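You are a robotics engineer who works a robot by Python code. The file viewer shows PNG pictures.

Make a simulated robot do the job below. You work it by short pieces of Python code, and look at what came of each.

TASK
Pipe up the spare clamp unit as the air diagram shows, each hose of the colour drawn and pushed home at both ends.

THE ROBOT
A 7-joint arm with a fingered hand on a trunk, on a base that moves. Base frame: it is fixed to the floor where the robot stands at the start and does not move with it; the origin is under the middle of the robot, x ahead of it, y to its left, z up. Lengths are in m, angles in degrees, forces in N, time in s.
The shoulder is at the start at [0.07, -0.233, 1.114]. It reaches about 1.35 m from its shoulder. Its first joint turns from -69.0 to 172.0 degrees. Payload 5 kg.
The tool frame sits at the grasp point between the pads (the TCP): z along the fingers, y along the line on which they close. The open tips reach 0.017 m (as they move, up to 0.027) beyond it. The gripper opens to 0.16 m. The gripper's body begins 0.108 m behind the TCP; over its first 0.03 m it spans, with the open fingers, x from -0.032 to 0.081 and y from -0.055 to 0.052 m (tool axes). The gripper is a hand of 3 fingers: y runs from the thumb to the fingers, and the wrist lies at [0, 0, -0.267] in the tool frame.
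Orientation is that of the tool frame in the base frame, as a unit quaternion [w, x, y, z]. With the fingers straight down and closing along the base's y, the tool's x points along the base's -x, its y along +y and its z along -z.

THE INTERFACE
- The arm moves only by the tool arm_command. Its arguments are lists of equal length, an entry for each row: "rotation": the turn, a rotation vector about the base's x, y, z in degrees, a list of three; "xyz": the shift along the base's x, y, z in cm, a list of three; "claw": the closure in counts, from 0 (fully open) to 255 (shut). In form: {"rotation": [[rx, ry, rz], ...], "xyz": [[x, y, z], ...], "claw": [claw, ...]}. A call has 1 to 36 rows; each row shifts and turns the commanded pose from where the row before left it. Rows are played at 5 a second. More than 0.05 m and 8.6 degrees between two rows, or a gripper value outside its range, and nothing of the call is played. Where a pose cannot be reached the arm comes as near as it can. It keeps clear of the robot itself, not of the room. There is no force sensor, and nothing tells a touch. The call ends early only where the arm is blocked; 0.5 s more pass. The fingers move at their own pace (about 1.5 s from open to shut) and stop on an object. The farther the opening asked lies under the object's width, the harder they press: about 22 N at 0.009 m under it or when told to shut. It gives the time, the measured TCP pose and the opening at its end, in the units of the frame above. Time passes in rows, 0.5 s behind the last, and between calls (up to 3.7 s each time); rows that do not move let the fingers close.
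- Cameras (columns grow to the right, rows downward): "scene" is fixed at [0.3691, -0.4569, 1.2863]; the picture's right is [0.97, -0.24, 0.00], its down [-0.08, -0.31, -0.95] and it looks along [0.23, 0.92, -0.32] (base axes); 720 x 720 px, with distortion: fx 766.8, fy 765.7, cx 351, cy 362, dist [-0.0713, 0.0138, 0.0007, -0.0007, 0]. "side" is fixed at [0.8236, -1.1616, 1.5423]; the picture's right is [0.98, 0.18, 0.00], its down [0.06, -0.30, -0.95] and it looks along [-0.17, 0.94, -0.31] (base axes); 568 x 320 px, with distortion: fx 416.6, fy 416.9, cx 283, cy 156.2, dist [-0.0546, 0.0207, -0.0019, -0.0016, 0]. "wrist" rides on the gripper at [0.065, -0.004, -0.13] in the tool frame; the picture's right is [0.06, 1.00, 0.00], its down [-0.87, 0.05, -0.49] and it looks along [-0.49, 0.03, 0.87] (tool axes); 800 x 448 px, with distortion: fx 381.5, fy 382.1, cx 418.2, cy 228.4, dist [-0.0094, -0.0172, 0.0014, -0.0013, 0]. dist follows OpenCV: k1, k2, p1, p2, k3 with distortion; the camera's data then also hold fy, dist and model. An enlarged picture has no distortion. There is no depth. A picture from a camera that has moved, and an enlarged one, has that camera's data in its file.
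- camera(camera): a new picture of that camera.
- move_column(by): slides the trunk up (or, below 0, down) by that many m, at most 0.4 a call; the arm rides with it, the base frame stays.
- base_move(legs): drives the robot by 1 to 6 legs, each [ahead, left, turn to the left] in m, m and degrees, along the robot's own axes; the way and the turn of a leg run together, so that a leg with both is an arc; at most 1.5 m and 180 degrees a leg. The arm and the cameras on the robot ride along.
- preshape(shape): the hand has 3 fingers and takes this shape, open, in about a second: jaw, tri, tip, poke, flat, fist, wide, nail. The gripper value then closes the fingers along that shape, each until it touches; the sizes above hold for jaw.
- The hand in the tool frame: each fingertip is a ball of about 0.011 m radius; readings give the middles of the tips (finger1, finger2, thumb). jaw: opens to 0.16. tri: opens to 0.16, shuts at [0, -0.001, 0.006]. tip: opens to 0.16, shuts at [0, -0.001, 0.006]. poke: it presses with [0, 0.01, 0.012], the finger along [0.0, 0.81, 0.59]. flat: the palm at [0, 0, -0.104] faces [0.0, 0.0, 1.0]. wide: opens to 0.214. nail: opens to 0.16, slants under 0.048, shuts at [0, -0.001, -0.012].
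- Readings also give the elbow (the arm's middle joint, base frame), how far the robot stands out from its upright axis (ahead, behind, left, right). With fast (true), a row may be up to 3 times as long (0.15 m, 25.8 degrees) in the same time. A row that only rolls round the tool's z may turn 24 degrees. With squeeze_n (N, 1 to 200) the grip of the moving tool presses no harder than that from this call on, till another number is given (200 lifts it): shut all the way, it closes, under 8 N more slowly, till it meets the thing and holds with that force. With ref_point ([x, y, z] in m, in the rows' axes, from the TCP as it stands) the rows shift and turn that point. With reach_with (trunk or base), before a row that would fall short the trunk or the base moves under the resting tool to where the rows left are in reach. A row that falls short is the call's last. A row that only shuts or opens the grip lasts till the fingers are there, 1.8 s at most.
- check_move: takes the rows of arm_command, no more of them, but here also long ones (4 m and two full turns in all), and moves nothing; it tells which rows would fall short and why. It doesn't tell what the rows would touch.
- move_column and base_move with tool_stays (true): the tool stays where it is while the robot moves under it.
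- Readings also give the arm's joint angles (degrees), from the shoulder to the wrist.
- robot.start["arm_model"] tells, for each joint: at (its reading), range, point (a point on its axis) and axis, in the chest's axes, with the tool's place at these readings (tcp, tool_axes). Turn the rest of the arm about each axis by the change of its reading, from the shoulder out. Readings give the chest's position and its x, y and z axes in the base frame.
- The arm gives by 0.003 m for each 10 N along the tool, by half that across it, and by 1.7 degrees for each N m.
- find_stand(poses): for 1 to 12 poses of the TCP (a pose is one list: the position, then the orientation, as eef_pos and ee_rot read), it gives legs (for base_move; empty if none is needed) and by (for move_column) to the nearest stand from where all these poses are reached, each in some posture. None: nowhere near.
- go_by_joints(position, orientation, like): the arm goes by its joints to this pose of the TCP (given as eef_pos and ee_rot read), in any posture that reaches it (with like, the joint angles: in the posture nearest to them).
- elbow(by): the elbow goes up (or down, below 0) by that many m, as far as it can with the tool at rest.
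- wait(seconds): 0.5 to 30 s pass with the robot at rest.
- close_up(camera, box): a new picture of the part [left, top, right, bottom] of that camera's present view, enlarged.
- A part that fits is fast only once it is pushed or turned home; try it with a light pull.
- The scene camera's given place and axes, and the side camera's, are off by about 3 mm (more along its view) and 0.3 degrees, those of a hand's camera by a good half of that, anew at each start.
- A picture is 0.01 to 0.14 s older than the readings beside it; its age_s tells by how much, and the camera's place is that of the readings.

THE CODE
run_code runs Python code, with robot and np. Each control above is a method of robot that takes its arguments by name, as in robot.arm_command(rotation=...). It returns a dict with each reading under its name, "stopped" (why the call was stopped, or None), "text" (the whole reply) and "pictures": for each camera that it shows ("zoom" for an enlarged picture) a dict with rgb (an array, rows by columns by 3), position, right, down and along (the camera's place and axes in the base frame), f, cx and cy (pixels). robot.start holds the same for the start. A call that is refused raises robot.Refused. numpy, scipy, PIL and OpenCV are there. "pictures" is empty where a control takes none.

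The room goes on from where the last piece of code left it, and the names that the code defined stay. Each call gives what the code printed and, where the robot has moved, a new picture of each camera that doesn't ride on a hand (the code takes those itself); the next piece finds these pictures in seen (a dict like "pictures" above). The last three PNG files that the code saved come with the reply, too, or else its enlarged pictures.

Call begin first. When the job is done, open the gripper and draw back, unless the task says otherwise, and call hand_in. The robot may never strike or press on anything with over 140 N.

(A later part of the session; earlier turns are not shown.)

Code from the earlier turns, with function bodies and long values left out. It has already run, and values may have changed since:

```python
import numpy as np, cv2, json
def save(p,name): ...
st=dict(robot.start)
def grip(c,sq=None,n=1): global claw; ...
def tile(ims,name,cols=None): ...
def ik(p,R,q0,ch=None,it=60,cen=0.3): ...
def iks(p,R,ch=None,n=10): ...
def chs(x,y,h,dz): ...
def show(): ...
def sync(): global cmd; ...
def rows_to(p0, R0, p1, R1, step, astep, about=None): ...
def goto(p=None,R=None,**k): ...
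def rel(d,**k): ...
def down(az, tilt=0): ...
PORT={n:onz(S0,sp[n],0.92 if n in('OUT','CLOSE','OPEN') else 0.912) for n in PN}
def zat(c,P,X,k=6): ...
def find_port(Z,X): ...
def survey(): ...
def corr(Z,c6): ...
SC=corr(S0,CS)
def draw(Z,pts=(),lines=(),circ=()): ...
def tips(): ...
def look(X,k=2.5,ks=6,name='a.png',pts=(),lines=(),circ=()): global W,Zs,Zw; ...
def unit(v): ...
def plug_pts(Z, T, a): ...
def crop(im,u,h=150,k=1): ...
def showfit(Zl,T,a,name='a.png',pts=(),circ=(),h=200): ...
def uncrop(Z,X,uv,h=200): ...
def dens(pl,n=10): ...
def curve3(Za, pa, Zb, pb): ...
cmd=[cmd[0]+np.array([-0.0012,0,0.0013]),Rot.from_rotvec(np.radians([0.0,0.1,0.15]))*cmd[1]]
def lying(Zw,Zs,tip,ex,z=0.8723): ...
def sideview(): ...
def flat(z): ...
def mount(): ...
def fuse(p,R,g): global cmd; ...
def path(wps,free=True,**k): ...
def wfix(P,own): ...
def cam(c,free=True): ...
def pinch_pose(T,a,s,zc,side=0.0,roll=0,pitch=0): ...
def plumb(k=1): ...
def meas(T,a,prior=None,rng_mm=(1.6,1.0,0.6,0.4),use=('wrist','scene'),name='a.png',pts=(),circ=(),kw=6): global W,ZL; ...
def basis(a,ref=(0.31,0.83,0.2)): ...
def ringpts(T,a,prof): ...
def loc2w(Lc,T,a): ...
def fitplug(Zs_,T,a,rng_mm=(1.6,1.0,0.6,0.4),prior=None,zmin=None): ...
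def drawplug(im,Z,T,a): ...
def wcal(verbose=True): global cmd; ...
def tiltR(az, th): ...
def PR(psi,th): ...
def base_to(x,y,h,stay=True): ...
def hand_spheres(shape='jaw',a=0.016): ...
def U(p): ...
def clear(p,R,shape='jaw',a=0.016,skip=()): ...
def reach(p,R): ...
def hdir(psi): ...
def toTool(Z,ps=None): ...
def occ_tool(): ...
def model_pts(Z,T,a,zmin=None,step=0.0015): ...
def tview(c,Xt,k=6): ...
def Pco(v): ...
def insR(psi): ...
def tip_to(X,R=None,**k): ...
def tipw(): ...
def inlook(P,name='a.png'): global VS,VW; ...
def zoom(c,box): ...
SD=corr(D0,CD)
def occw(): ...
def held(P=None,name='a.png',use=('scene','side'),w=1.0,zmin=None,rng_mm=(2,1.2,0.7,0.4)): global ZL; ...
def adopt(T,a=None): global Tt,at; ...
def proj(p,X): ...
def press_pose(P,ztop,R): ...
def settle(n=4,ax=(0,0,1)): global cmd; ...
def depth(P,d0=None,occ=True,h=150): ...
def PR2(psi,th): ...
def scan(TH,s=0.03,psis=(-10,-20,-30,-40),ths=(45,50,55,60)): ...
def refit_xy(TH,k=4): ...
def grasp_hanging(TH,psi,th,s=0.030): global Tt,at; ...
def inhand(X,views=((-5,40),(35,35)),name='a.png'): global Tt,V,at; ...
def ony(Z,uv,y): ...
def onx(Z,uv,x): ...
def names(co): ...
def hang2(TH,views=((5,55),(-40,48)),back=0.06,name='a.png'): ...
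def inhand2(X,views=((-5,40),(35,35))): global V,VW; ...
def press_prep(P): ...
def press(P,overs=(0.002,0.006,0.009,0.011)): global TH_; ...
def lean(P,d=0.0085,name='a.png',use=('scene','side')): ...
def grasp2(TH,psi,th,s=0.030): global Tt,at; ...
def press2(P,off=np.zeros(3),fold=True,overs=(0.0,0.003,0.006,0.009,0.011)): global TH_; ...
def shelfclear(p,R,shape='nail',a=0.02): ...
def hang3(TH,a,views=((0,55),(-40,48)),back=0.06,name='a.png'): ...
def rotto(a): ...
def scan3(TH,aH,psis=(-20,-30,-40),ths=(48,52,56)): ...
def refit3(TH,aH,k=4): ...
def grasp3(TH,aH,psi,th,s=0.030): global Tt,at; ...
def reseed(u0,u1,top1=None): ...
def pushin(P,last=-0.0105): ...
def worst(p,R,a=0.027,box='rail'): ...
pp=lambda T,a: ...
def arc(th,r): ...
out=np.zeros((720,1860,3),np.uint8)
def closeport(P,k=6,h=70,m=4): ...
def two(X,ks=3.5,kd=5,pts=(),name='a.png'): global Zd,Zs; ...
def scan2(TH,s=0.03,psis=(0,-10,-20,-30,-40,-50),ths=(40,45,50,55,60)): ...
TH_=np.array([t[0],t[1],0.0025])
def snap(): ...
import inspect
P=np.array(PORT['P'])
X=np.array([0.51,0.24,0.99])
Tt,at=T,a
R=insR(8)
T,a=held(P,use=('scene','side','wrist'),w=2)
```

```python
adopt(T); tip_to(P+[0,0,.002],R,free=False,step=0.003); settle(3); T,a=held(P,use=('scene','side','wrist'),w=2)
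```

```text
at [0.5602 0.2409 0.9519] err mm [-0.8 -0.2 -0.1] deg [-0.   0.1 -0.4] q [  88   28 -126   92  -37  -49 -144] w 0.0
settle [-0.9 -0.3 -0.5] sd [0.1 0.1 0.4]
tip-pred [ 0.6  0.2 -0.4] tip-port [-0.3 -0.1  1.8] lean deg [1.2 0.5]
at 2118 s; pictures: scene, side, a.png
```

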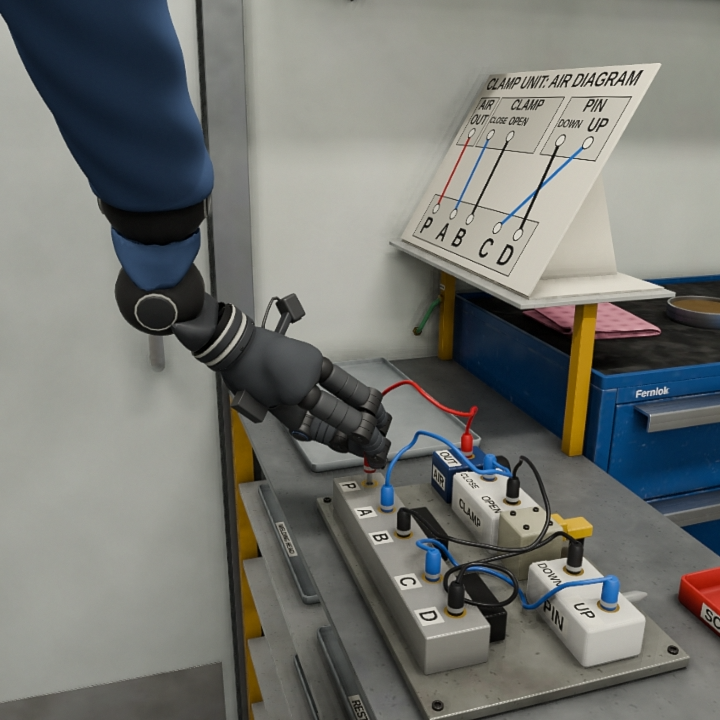

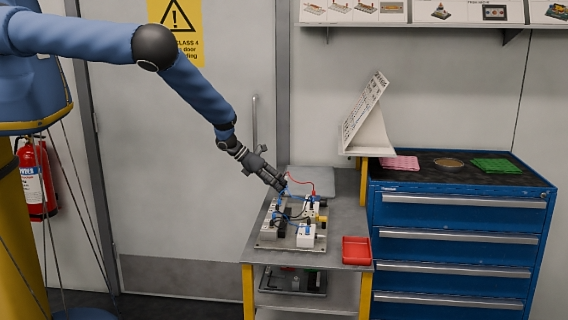

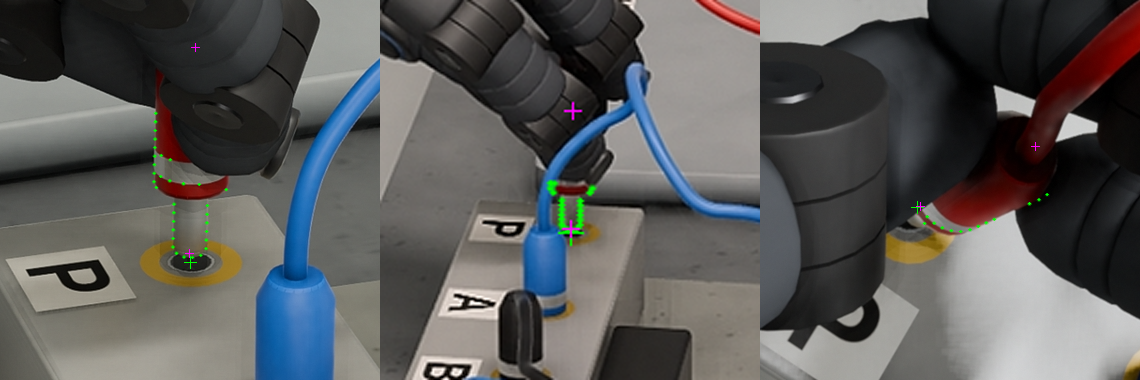

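```python
W=cam('wrist',free=False); Zw=zat('wrist',W,P+[0,0,.004],6); Zs=zat('scene',SC,P+[0,0,.004],6)
ring=lambda c,r:[c+np.array([np.cos(t)*r,np.sin(t)*r,0]) for t in np.linspace(0,2*np.pi,24,endpoint=False)]
def dots(im,Z,pts,col=(0,255,0)):
    for X in pts:
        u=proj(Z,X); cv2.circle(im,(int(round(u[0])),int(round(u[1]))),1,col,-1)
    return im
a_=dots(Zw['rgb'].copy(),Zw,ring(P,.0035)+ring(P,.0088)); b_=dots(Zs['rgb'].copy(),Zs,ring(P,.0035)+ring(P,.0088))
tile([crop(a_,proj(Zw,P+[0,0,.004]),200,2),crop(b_,proj(Zs,P+[0,0,.004]),100,4)],'a.png')
```

```text
at 2118 s; pictures: a.png
```

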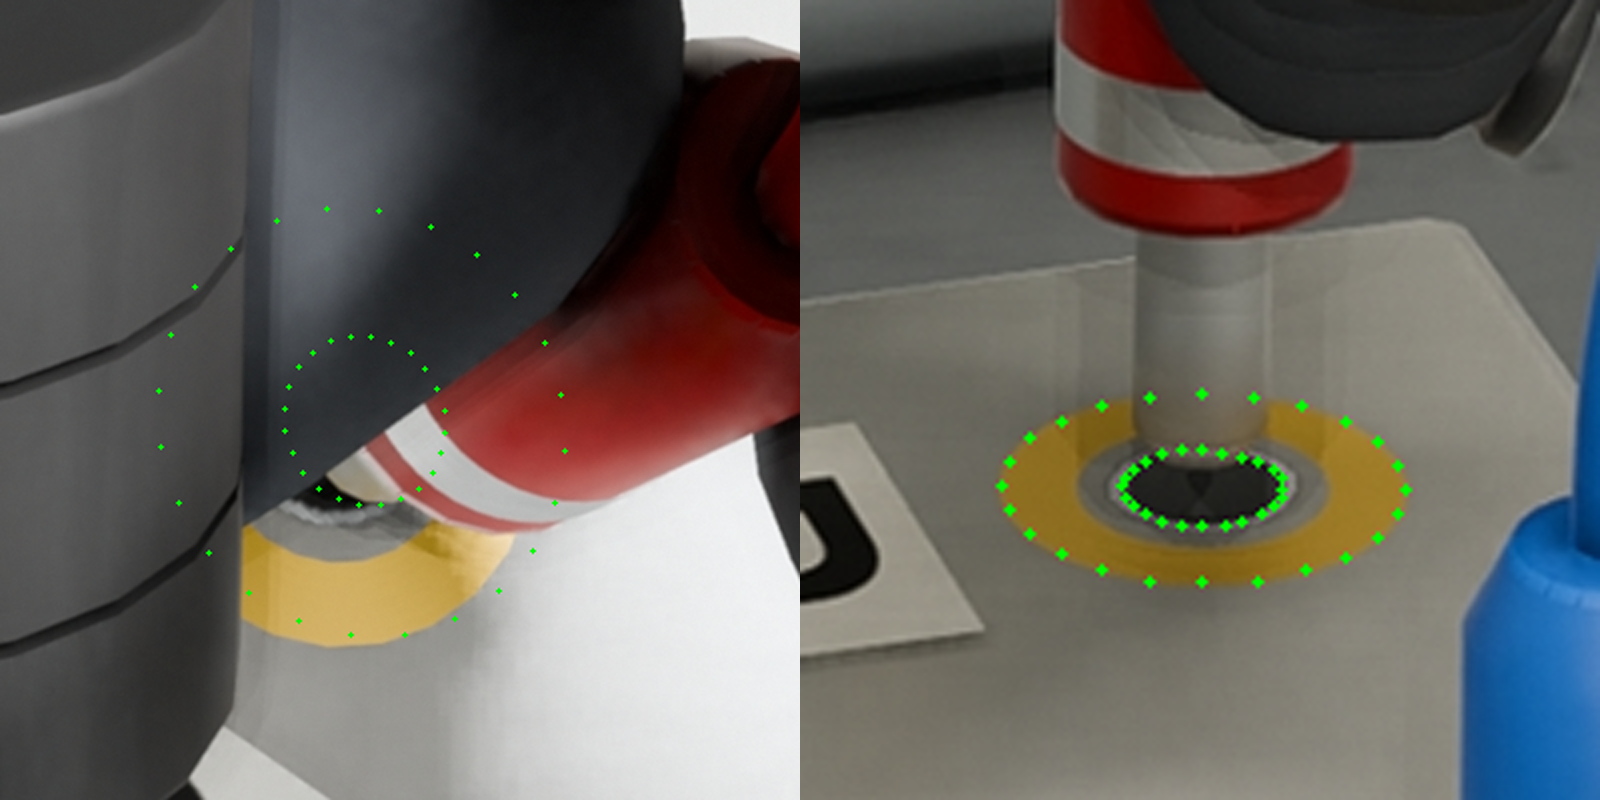

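```python
adopt(T); d=pushin(P); print(d)
```

```text
at [0.5607 0.2406 0.9515] err mm [ 0.2 -0.3  0.8] deg [-0.  -0.1  0. ] q [  88   28 -126   92  -37  -49 -144] w 0.0
at [0.5599 0.2418 0.9466] err mm [-0.6  0.9  0.2] deg [-0.  -0.1  0. ] q [  87   27 -126   91  -36  -49 -144] w 0.0001
depth 2.8 (score 10.9)
at [0.5606 0.2424 0.9425] err mm [0.1 1.5 2.6] deg [-0.  -0.1  0. ] q [  87   27 -126   91  -36  -49 -145] w 0.0002
depth 7.3 (score 10.4)
[[0.0153, 0.0009, 0.0044], [-0.0151, 0.0146, 0.0075], [0.0, -0.0103, 0.0035]]
0.0072999999999999975
at 2120 s; pictures: scene, side, a.png
```

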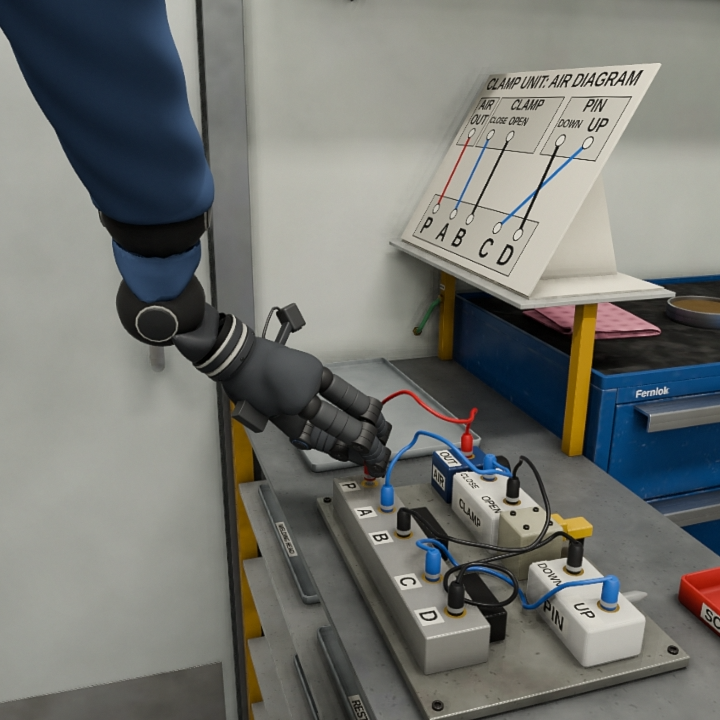

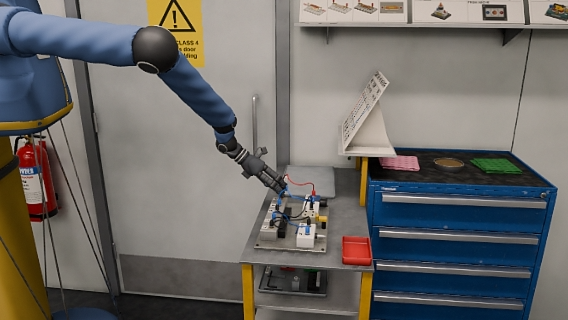

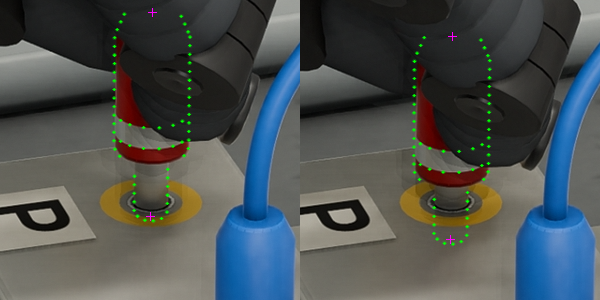

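```python
tip_to(P+[0,0,-.0085],free=False,step=0.002)
grip(238); grip(226); rel([0,0,.002]) if False else None
goto(cmd[0]+[0,0,.002],step=0.002,free=False); grip(214); print(st['fingertips'])
d,im=depth(P)
look(P+[0,0,.03],k=2,ks=5)
```

```text
at [0.561  0.2424 0.9427] err mm [0.5 1.5 0.8] deg [-0.  -0.1  0. ] q [  87   27 -126   91  -36  -49 -144] w 0.0002
at [0.5603 0.2418 0.9437] err mm [-0.2  0.9 -0.2] deg [-0.  -0.1  0. ] q [  87   27 -126   91  -36  -49 -144] w 0.0179
[[0.0152, 0.0227, 0.0058], [-0.0157, 0.0229, 0.0062], [0.0, -0.0243, 0.0047]]
depth 6.7 (score 13.2)
at 2124 s; pictures: scene, side, a.png
```

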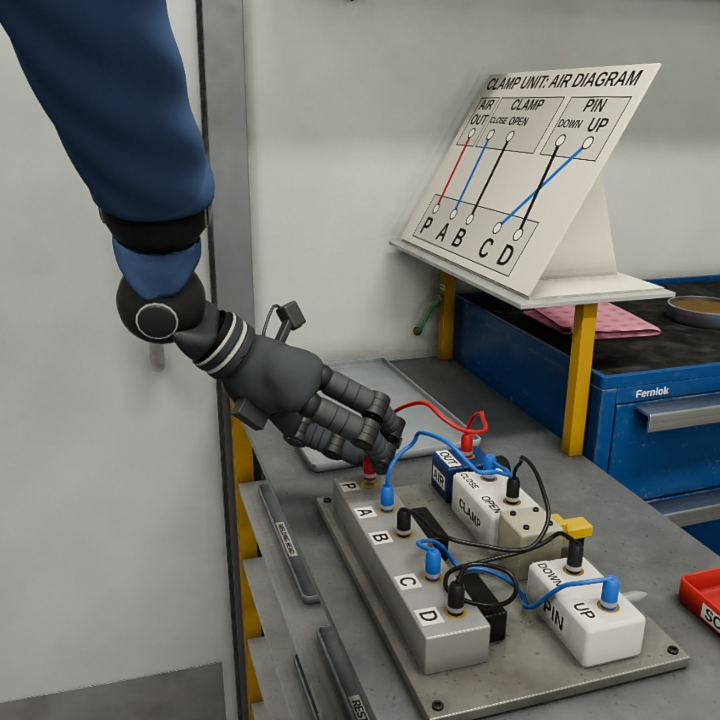

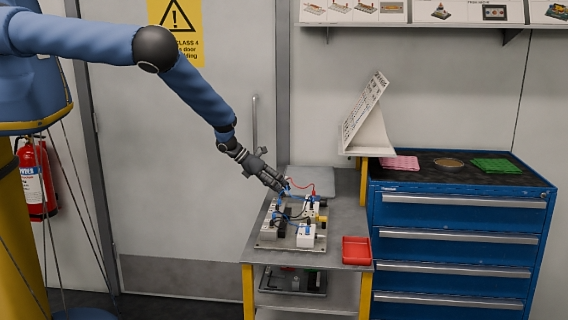

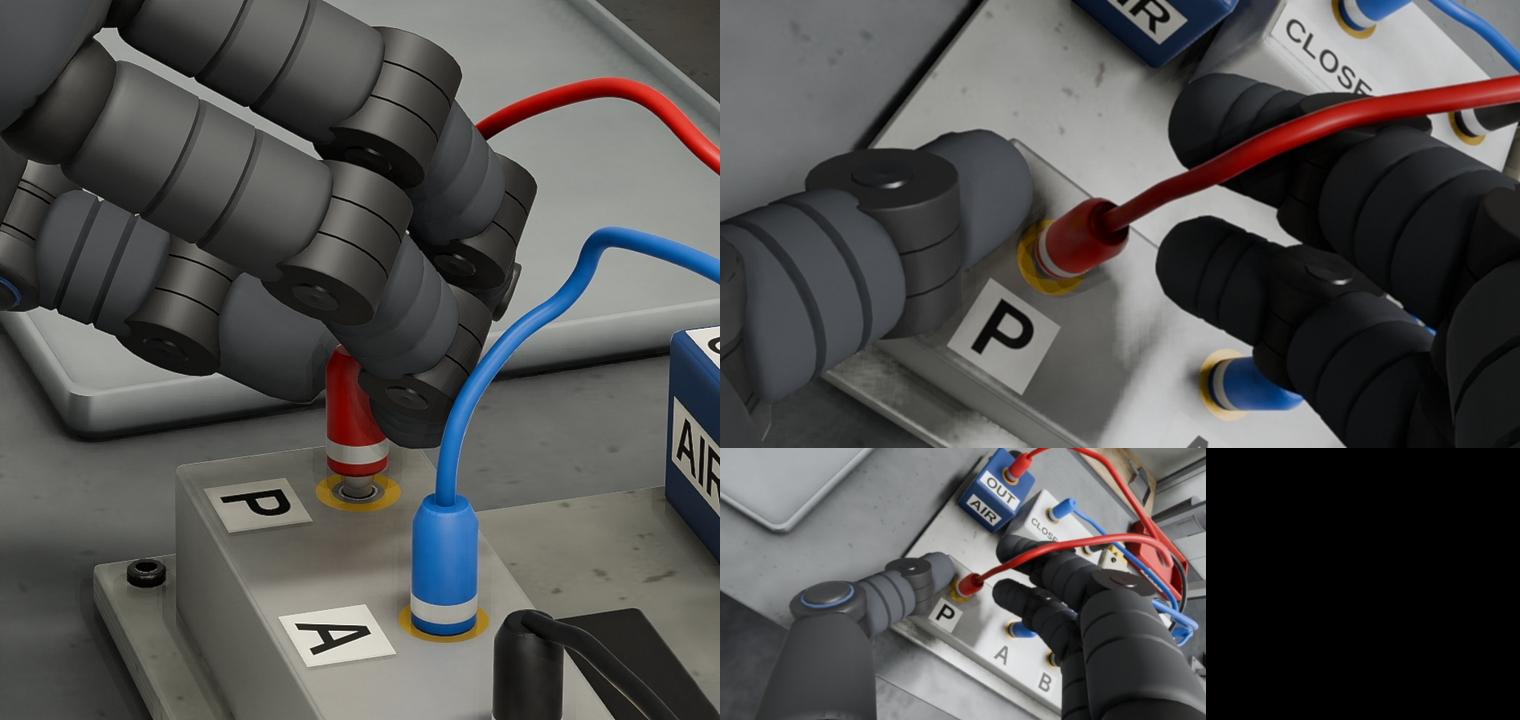

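```python
c,r=hand_spheres('jaw',0.023); R=cmd[1]
hose=np.array([P+[0,0,z] for z in np.arange(0.0,0.075,0.002)]); rad=np.where(hose[:,2]-P[2]<0.033,0.0065,0.002)
for d in [(0,0,0),(-5,-3,3),(-10,-4,5),(-16,-5,8),(-24,-5,12),(-34,-5,20),(-45,-5,40),(-7,-4,8),(-13,-17,22)]:
    p=cmd[0]+np.array(d)/1000; X=p+R.apply(c)
    D=np.linalg.norm(X[:,None]-hose[None],axis=2)-r[:,None]-rad[None]
    print(d,[round(D[i:i+10].min()*1000,1) for i in (0,10,20)],clear(p,R,a=.023))
print([np.round((cmd[0]+R.apply(t)-P)*1000,1) for t in st['fingertips']])
```

```text
(0, 0, 0) [np.float64(8.1), np.float64(3.5), np.float64(8.8)] {'A': np.float64(8.1), 'manifold': np.float64(9.8), 'B': np.float64(47.0)}
(-5, -3, 3) [np.float64(4.5), np.float64(5.4), np.float64(8.1)] {'A': np.float64(8.0), 'manifold': np.float64(12.8), 'B': np.float64(46.2)}
(-10, -4, 5) [np.float64(0.2), np.float64(6.6), np.float64(10.1)] {'A': np.float64(9.7), 'manifold': np.float64(14.8), 'B': np.float64(46.6)}
(-16, -5, 8) [np.float64(-4.1), np.float64(9.4), np.float64(13.7)] {'A': np.float64(13.3), 'manifold': np.float64(17.8), 'B': np.float64(48.2)}
(-24, -5, 12) [np.float64(-5.8), np.float64(14.0), np.float64(20.1)] {'A': np.float64(19.2), 'manifold': np.float64(21.8), 'B': np.float64(52.4)}
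(-34, -5, 20) [np.float64(1.0), np.float64(23.0), np.float64(29.8)] {'A': np.float64(29.7), 'manifold': np.float64(30.5), 'B': np.float64(60.2)}
(-45, -5, 40) [np.float64(14.9), np.float64(32.5), np.float64(43.4)] {'A': np.float64(48.0), 'manifold': np.float64(52.6), 'B': np.float64(77.0)}
(-7, -4, 8) [np.float64(2.9), np.float64(6.8), np.float64(8.3)] {'A': np.float64(11.6), 'manifold': np.float64(17.8), 'B': np.float64(47.5)}
(-13, -17, 22) [np.float64(7.8), np.float64(24.3), np.float64(7.4)] {'A': np.float64(14.3), 'manifold': np.float64(31.8), 'B': np.float64(46.0)}
[array([21.6, -1.5, 48. ]), array([  6.7, -20.1,  28.4]), array([-8.6, 26.6, 20.8])]
at 2124 s; pictures: none, as the robot has not moved
```

```python
W=cam('wrist',free=False); Zs=zat('scene',SC,P+[0.05,0,.06],3.5); Zd=zat('side',SD,P+[0.05,0,.06],6)
out=np.zeros((768,1520+0,3),np.uint8); out[:720,:720]=Zs['rgb']; out[:448,720:]=W['rgb']; out[448:,720:720+568]=Zd['rgb']; save(out,'a.png')
```

```text
Traceback (most recent call last):
  File "code329", line 2, in <module>
    out=np.zeros((768,1520+0,3),np.uint8); out[:720,:720]=Zs['rgb']; out[:448,720:]=W['rgb']; out[448:,720:720+568]=Zd['rgb']; save(out,'a.png')
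                                                                                              ~~~^^^^^^^^^^^^^^^^^^
ValueError: could not broadcast input array from shape (319,568,3) into shape (320,568,3)
at 2124 s; pictures: 4253_zoom.png, 4254_zoom.png
```

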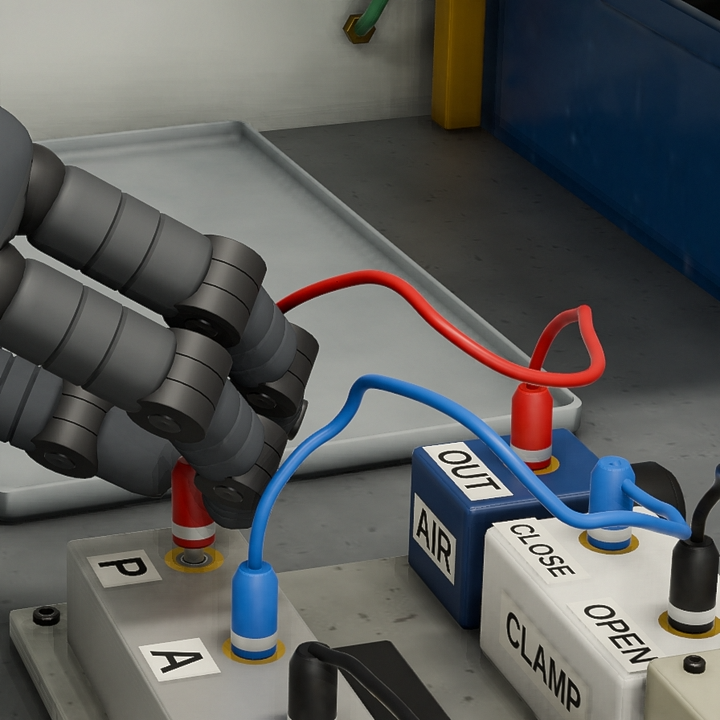

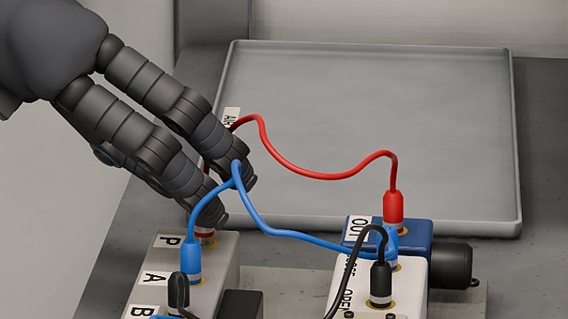

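```python
hp=np.array([[0,0,0],[0,0,33],[3,0,55],[15,0,75],[35,0,88],[52,0,90]])/1000+P
hose=np.concatenate([np.linspace(a_,b_,12) for a_,b_ in zip(hp[:-1],hp[1:])]); rad=np.where(hose[:,2]-P[2]<0.0325,0.0065,0.002)
ds=[(0,0,0),(-4,-6,4),(-8,-12,9),(-13,-18,15),(-23,-24,27),(-38,-26,48),(-55,-26,90)]
for d in ds:
    p=cmd[0]+np.array(d)/1000; X=p+R.apply(c)
    D=np.linalg.norm(X[:,None]-hose[None],axis=2)-r[:,None]-rad[None]
    print(d,[round(D[i:i+10].min()*1000,1) for i in (0,10,20)],clear(p,R,a=.023))
p0=cmd[0].copy()
path([(p0+np.array(d)/1000,None) for d in ds[1:4]],step=0.004,free=False)
d,im=depth(P); look(P+[0,0,.03],k=2,ks=5)
```

```text
(0, 0, 0) [np.float64(2.8), np.float64(3.5), np.float64(8.8)] {'A': np.float64(8.1), 'manifold': np.float64(9.8), 'B': np.float64(47.0)}
(-4, -6, 4) [np.float64(3.1), np.float64(8.7), np.float64(5.0)] {'A': np.float64(6.9), 'manifold': np.float64(13.8), 'B': np.float64(43.7)}
(-8, -12, 9) [np.float64(3.1), np.float64(15.3), np.float64(3.0)] {'A': np.float64(6.9), 'manifold': np.float64(18.8), 'B': np.float64(41.1)}
(-13, -18, 15) [np.float64(6.9), np.float64(23.3), np.float64(5.3)] {'A': np.float64(8.2), 'manifold': np.float64(24.8), 'B': np.float64(40.7)}
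(-23, -24, 27) [np.float64(16.4), np.float64(34.8), np.float64(18.1)] {'A': np.float64(19.2), 'manifold': np.float64(36.8), 'B': np.float64(47.6)}
(-38, -26, 48) [np.float64(33.8), np.float64(48.2), np.float64(37.6)] {'A': np.float64(43.8), 'manifold': np.float64(59.0), 'B': np.float64(66.0)}
(-55, -26, 90) [np.float64(71.0), np.float64(76.5), np.float64(72.2)] {'A': np.float64(88.6), 'B': np.float64(103.0), 'manifold': np.float64(103.7)}
at [0.5477 0.2226 0.9602] err mm [ 0.6 -0.1  1.3] deg [ 0.  -0.1  0. ] q [  89   30 -126   95  -37  -50 -144] w 0.0256
depth 6.8 (score 12.9)
at 2126 s; pictures: scene, side, a.png
```

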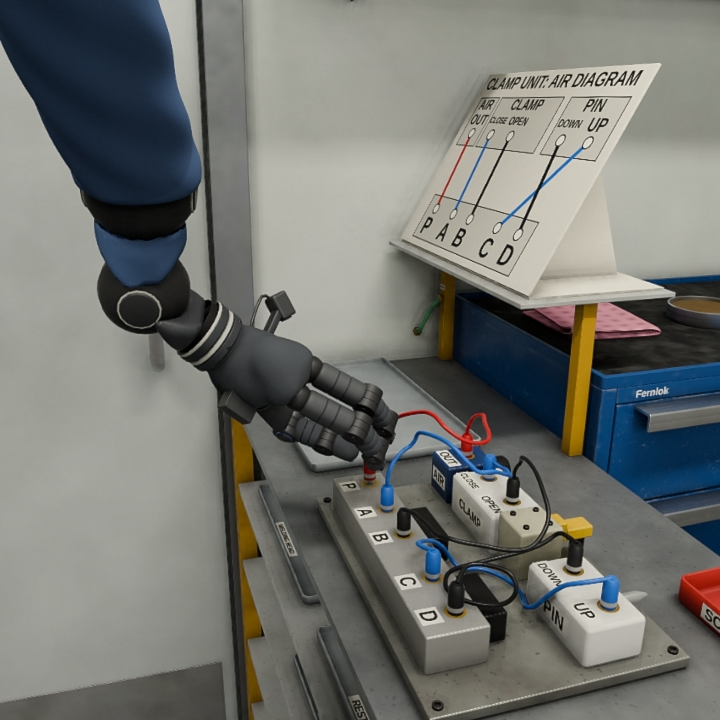

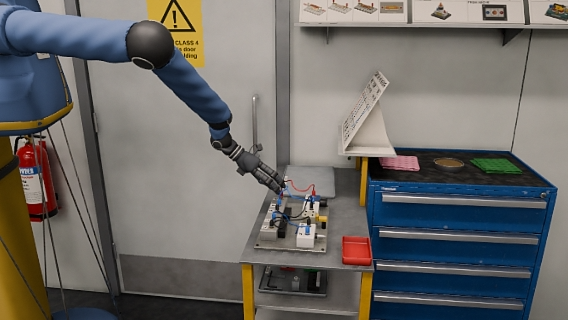

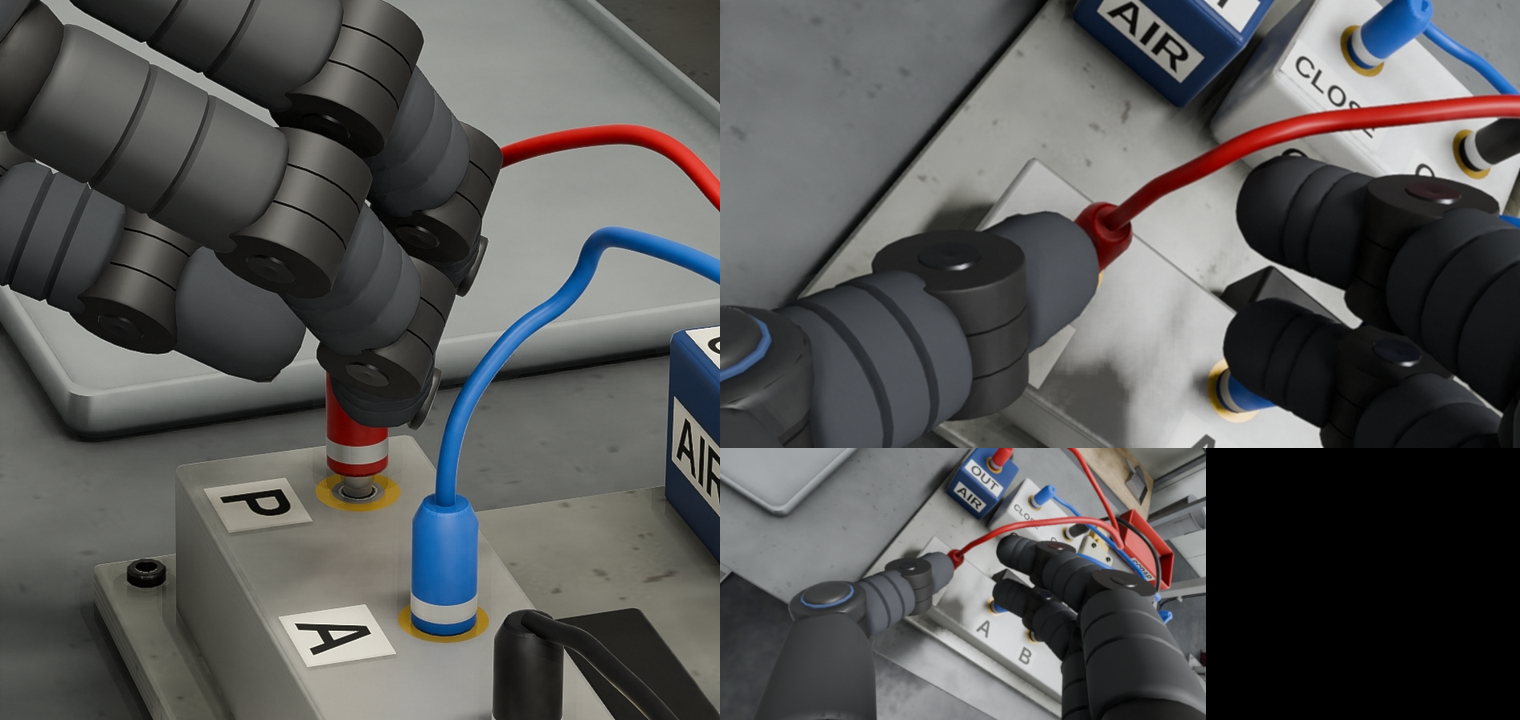

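```python
path([(p0+np.array(d)/1000,None) for d in ds[4:]],step=0.006)
d,im=depth(P)
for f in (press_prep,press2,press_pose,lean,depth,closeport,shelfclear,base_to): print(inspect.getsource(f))
two([0.60,0.24,0.96],ks=3.5,kd=6)
```

```text
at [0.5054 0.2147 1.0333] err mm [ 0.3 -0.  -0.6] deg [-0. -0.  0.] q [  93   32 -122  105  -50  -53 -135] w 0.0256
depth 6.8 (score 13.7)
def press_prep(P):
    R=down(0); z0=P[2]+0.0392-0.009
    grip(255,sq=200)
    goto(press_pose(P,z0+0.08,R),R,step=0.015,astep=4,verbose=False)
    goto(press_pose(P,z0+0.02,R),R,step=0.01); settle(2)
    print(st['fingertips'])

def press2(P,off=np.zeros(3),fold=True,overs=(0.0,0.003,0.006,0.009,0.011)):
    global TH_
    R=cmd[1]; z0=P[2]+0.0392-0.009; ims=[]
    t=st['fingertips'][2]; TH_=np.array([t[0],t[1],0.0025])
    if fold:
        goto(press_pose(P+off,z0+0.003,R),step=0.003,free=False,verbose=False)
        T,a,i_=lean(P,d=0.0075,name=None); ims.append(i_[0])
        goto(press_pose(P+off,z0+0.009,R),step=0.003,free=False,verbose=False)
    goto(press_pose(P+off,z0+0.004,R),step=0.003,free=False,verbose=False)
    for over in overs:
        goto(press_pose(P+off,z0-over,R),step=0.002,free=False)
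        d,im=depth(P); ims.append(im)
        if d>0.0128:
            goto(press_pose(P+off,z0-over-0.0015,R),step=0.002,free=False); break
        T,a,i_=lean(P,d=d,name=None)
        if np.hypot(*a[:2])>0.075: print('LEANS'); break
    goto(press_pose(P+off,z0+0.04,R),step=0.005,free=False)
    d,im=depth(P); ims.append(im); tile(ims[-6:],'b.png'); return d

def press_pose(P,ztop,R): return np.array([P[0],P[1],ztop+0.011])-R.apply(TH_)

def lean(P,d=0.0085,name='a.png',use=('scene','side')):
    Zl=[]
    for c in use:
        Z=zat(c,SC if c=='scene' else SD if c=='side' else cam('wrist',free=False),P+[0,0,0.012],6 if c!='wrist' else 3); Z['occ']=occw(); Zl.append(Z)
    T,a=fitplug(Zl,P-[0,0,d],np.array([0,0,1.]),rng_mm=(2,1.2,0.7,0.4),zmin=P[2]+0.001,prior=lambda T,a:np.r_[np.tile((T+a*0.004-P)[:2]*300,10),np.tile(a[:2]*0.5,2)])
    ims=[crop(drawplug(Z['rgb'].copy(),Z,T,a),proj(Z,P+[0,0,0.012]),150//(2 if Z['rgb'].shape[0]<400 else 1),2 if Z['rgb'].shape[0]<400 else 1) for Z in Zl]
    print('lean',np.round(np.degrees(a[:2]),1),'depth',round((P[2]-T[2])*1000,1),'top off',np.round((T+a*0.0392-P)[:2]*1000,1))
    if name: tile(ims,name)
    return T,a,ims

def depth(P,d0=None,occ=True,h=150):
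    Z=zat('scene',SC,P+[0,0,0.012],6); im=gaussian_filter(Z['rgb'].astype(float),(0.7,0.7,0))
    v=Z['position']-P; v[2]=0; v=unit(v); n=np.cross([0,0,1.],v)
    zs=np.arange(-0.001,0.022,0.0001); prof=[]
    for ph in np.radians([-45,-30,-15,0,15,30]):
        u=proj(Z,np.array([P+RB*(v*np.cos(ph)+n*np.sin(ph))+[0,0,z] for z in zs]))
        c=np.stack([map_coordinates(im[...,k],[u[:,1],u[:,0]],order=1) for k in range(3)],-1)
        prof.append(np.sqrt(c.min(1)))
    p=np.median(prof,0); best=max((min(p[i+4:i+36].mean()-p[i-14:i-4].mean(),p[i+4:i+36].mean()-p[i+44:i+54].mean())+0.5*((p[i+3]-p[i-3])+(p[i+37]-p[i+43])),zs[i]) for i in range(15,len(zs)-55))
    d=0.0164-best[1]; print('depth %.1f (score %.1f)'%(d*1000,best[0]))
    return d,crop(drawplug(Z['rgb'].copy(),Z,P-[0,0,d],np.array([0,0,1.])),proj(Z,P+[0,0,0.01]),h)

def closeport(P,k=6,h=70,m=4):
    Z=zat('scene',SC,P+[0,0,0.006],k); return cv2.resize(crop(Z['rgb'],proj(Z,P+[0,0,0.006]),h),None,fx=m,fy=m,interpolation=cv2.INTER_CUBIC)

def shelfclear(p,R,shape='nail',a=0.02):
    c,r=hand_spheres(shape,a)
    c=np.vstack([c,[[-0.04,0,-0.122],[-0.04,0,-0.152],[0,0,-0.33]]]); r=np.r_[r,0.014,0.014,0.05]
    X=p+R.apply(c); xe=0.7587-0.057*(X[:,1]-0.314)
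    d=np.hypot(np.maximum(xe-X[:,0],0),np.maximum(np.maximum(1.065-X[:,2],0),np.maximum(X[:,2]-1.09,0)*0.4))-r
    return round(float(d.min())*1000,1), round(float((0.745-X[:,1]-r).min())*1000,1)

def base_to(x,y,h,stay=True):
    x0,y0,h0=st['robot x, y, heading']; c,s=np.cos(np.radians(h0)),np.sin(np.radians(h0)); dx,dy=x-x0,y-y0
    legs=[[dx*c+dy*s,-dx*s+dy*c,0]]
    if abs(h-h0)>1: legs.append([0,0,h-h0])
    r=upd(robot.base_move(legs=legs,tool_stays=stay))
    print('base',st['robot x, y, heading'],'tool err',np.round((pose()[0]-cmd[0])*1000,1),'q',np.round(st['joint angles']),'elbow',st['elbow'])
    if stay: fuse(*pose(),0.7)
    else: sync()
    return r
at 2130 s; pictures: scene, side, a.png
```

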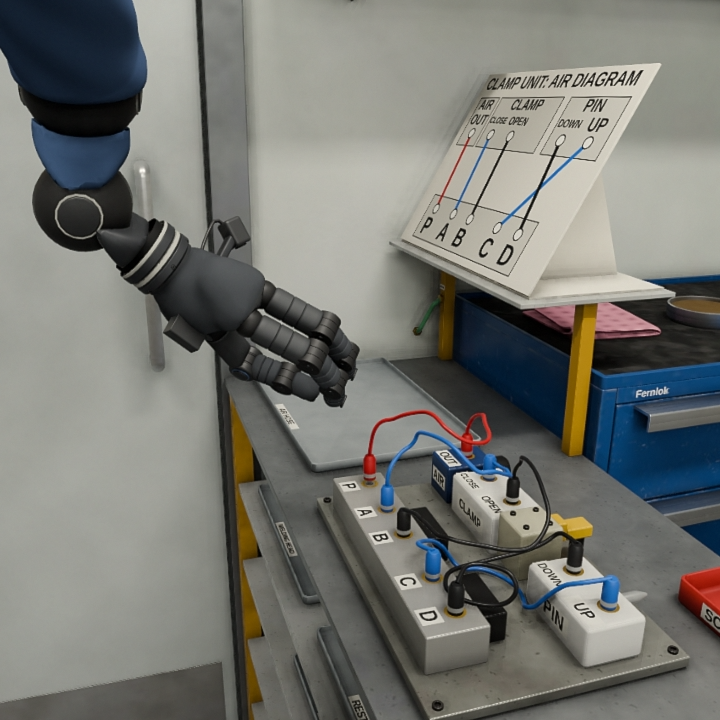

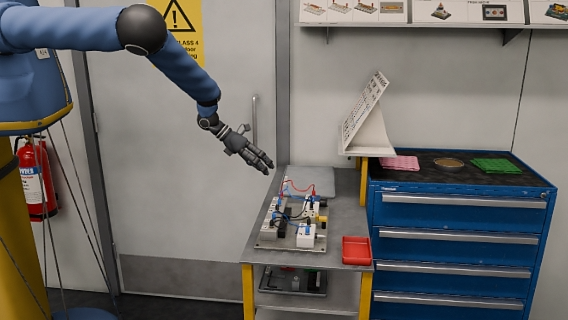

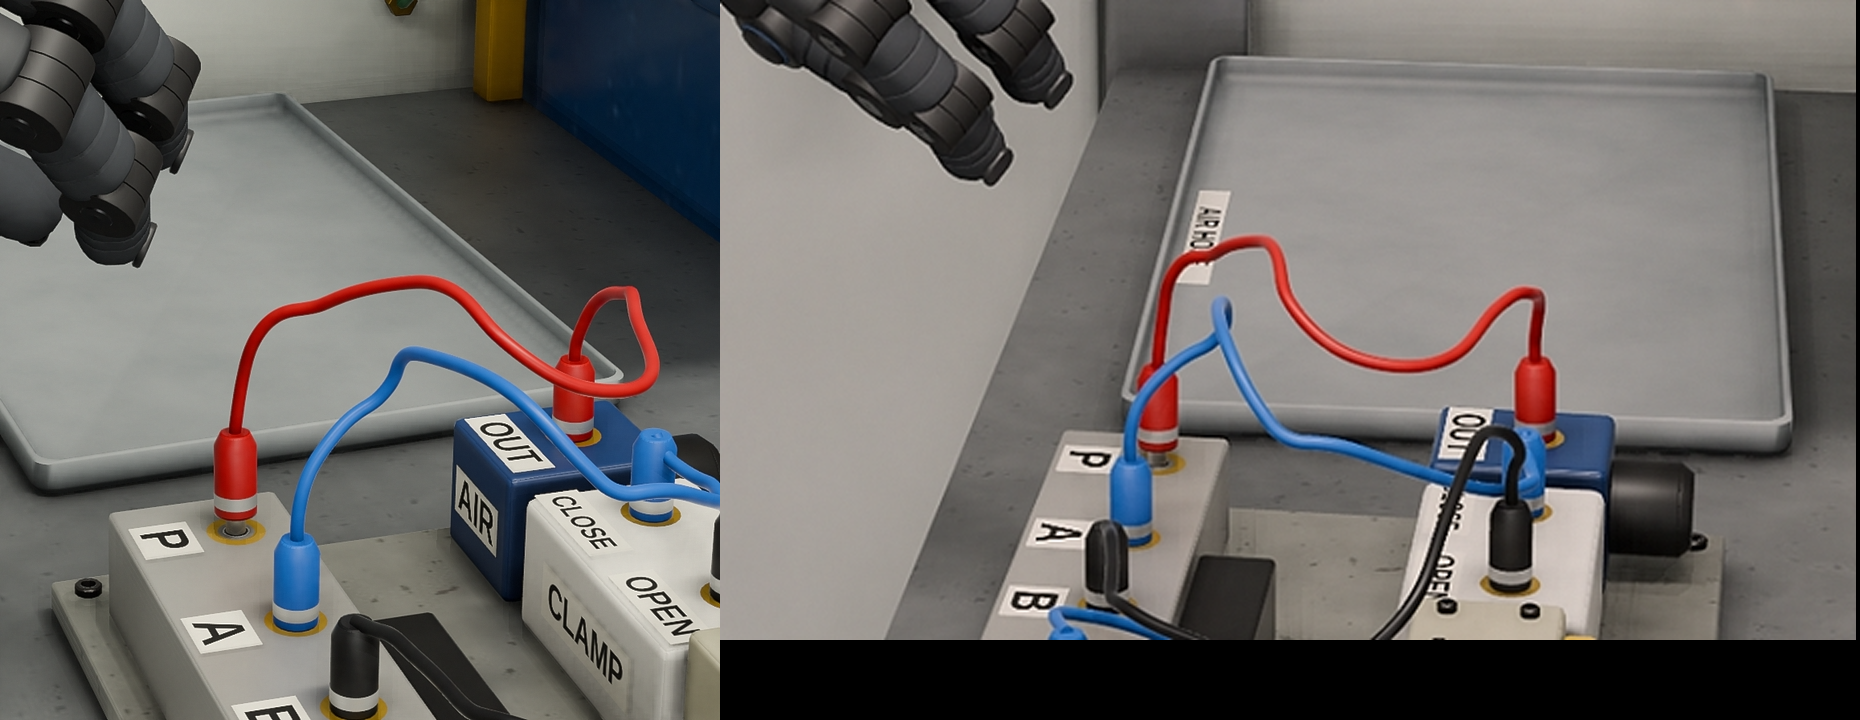

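```python
R=down(0); z0=P[2]+0.0392-0.009
print(TH_, R.as_matrix().round(2))
pa=press_pose(P+[-0.04,0,0],z0+0.09,R); pb=press_pose(P+[-0.035,0,0],z0+0.018,R); pc=press_pose(P,z0-0.011,R)
print([reach(p,R) for p in (pa,pb,pc)],[clear(p,R,a=.011) for p in (pa,pb,pc)])
grip(255,sq=200)
goto(pa,R,step=0.012,astep=4)
goto(pb,R,step=0.01); settle(2); print(st['fingertips'])
look(P+[0,0,.035],k=2,ks=4)
```

```text
[ 0.0007 -0.0035  0.0025] [[ 1.  0.  0.]
 [ 0. -1.  0.]
 [ 0.  0. -1.]]
[True, True, True] [{'A': np.float64(95.8), 'manifold': np.float64(116.6), 'B': np.float64(119.4)}, {'A': np.float64(34.6), 'manifold': np.float64(44.6), 'B': np.float64(65.0)}, {'A': np.float64(8.5), 'manifold': np.float64(15.6), 'B': np.float64(47.3)}]
at [0.5196 0.2307 1.0463] err mm [-0.5  0.3  2.2] deg [0.3 0.  0.2] q [  92   26 -108   74  -73    7 -112] w 0.0
at [0.5248 0.231  0.9715] err mm [-0.3  0.6 -0.6] deg [0.1 0.1 0.3] q [  88   23 -113   69  -67    7 -114] w 0.0
settle [-0.7  0.5 -0.3] sd [0.5 0.1 0.3]
[[0.016, 0.0056, 0.0049], [-0.0152, 0.0052, 0.0053], [-0.0006, -0.004, 0.0029]]
at 2138 s; pictures: scene, side, a.png
```

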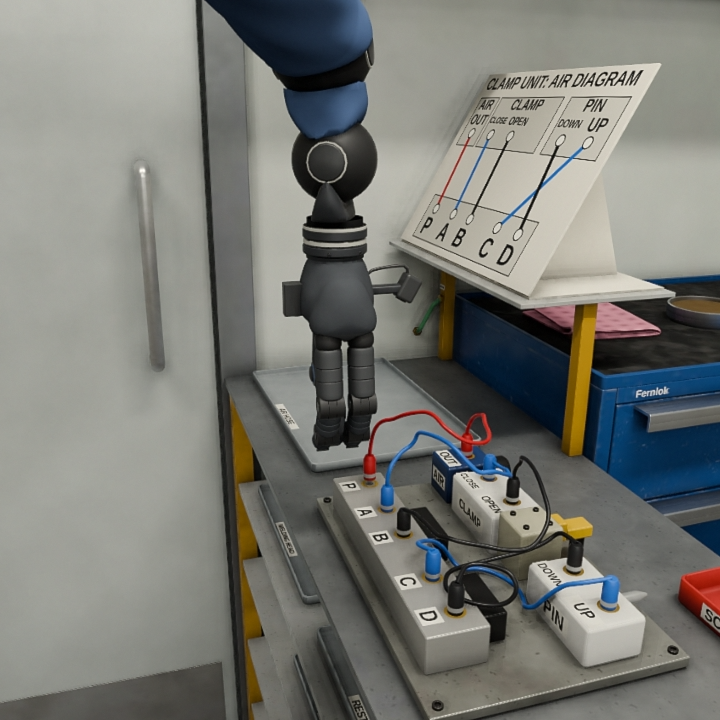

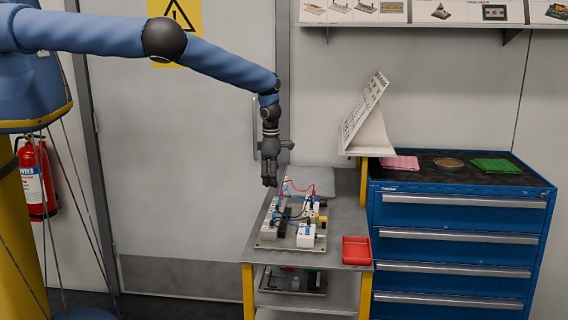

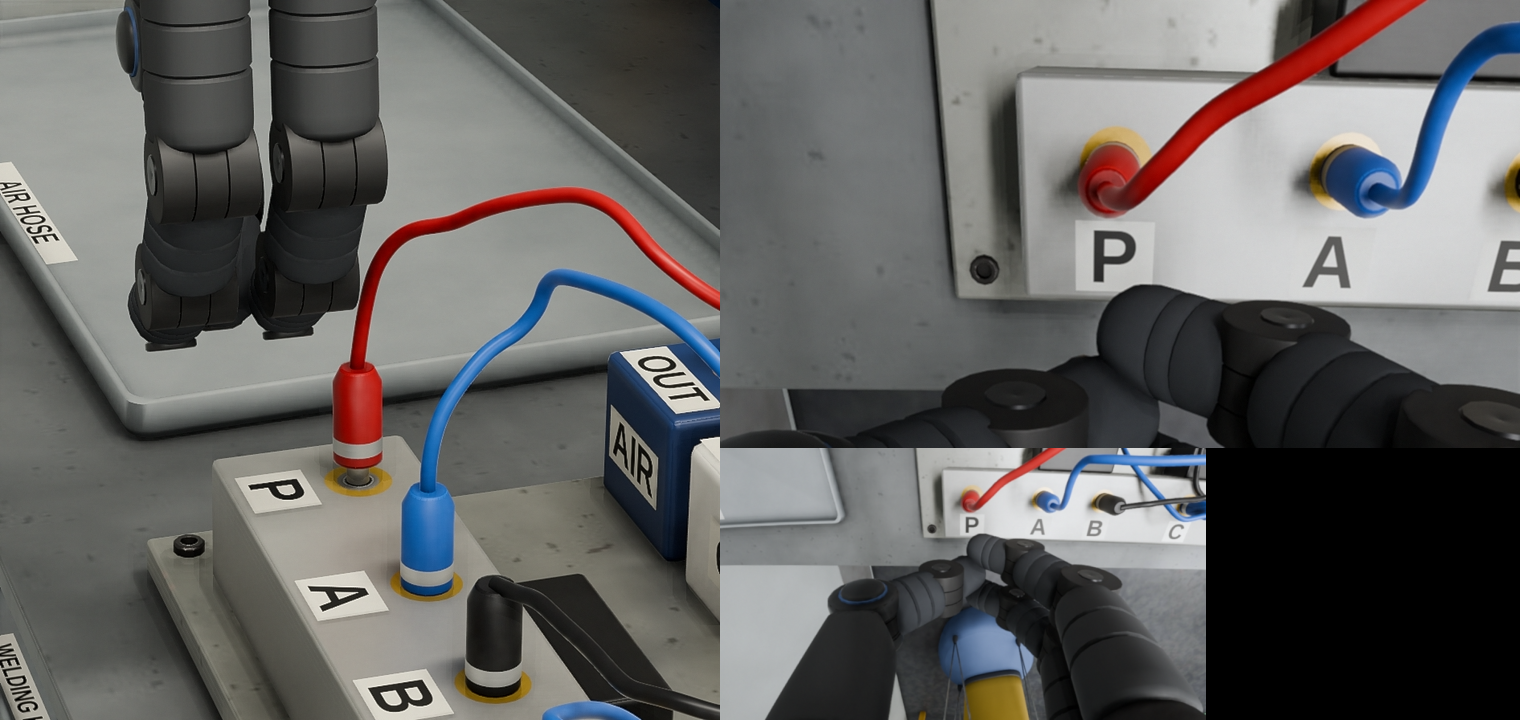

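```python
t=st['fingertips'][2]; TH_=np.array([t[0],t[1],0.0025])
goto(press_pose(P,z0+0.017,R),step=0.004); settle(2)
T,a,i_=lean(P,d=0.007,name='b.png')
look(P+[0,0,.035],k=2,ks=4)
```

```text
at [0.5627 0.2302 0.9709] err mm [ 1.3  0.3 -0.2] deg [0.  0.1 0.1] q [  88   21 -114   61  -67   10 -118] w 0.0
settle [ 0.4 -0.1 -0.3] sd [0.7 0.3 0.2]
lean [4.9 0.2] depth 7.0 top off [3.1 0.2]
at 2144 s; pictures: scene, side, b.png, a.png
```

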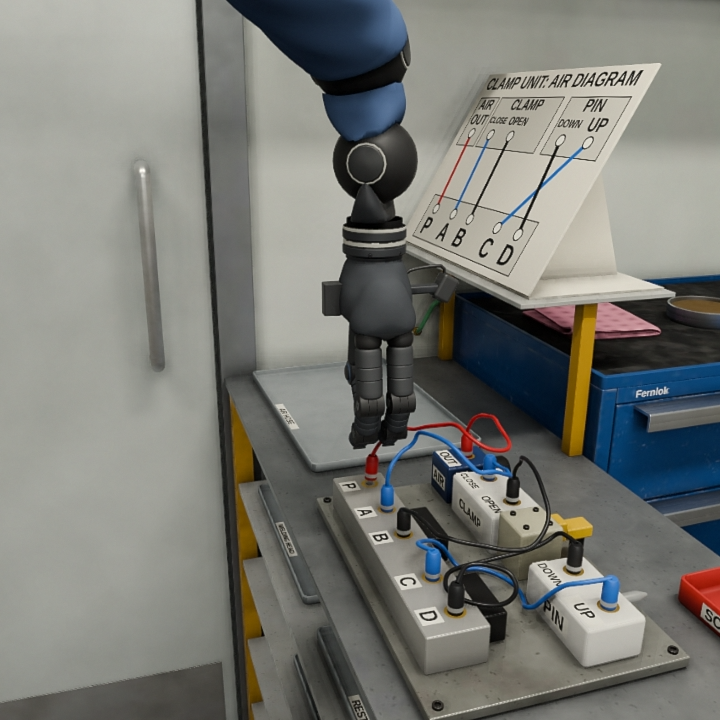

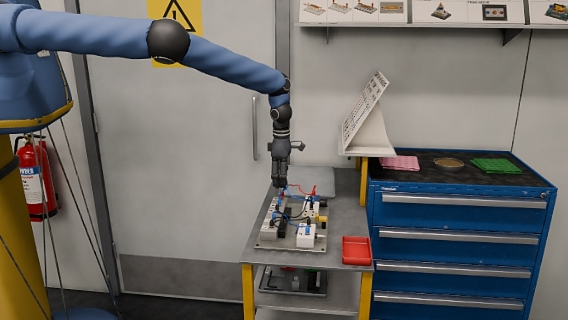

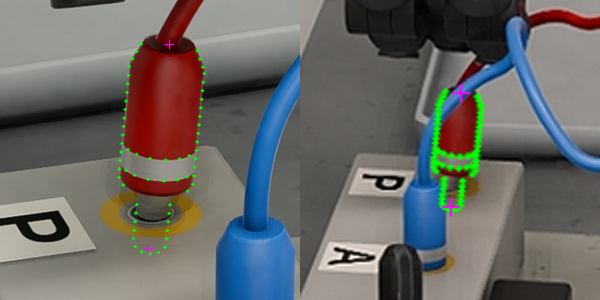

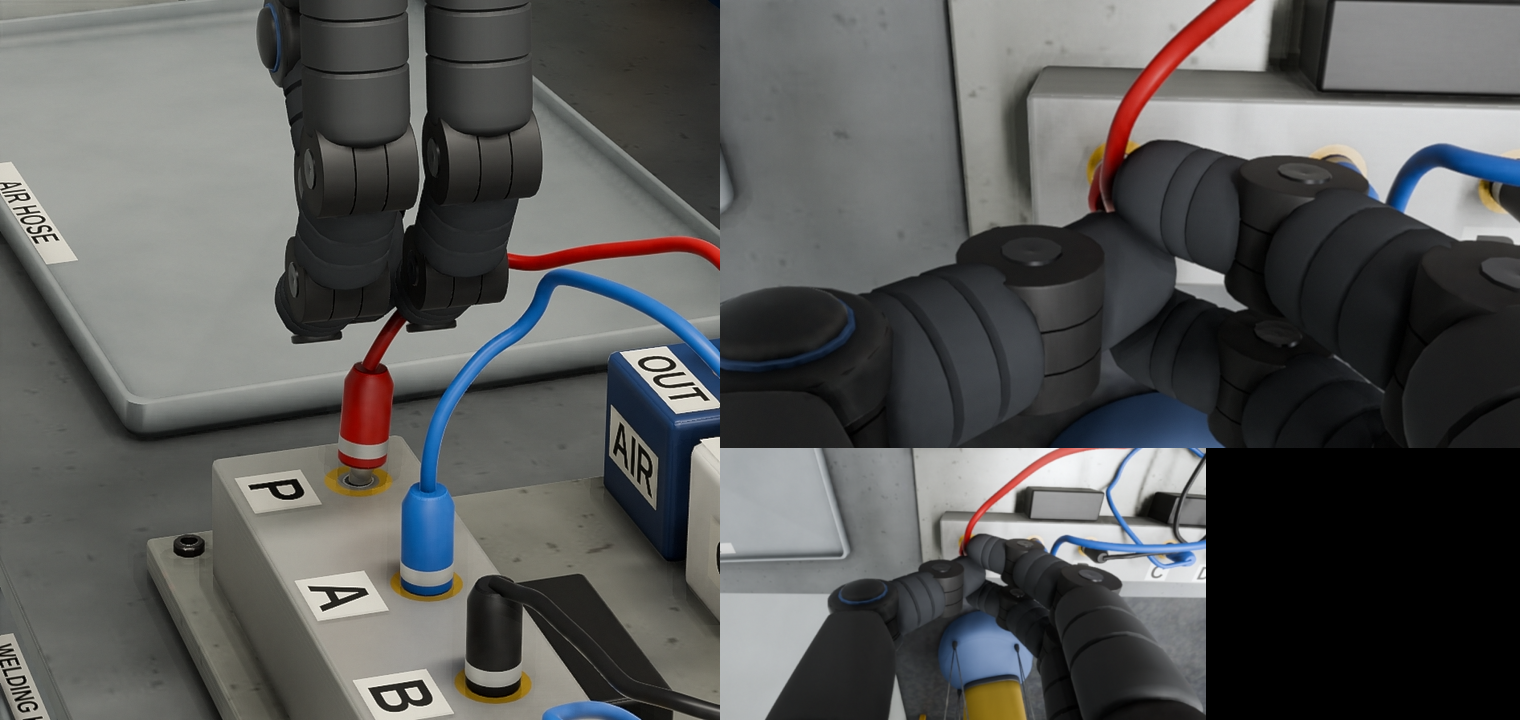

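```python
goto(press_pose(P+[0.003,0,0],z0+0.006,R),step=0.003,free=False)
T,a,i1=lean(P,d=0.007,name=None)
off=np.r_[(T+a*0.0392-P)[:2],0]
goto(press_pose(P+off,z0+0.002,R),step=0.002,free=False)
T,a,i2=lean(P,d=0.007,name=None)
goto(press_pose(P,z0+0.002,R),step=0.001,free=False)
T,a,i3=lean(P,d=0.007,name=None)
tile([i1[0],i2[0],i3[0],i3[1]],'b.png')
look(P+[0,0,.03],k=2,ks=6)
```

```text
at [0.5653 0.2305 0.9624] err mm [0.9 0.6 2.3] deg [ 0.1 -0.1 -0.1] q [  87   20 -114   60  -66   10 -119] w 0.0
lean [ 3.3 -1.2] depth 6.9 top off [ 2.1 -0.8]
at [0.5638 0.2302 0.9597] err mm [0.3 1.1 3.6] deg [ 0.2 -0.1 -0.1] q [  87   20 -114   60  -66   10 -119] w 0.0
lean [ 1.8 -0.8] depth 7.3 top off [ 1.1 -0.5]
at [0.5627 0.2303 0.9566] err mm [1.3 0.4 0.5] deg [ 0.1 -0.  -0.1] q [  87   20 -114   60  -66   10 -119] w 0.0
lean [-2.5  1.3] depth 7.5 top off [-1.6  0.8]
at 2148 s; pictures: scene, side, b.png, a.png
```

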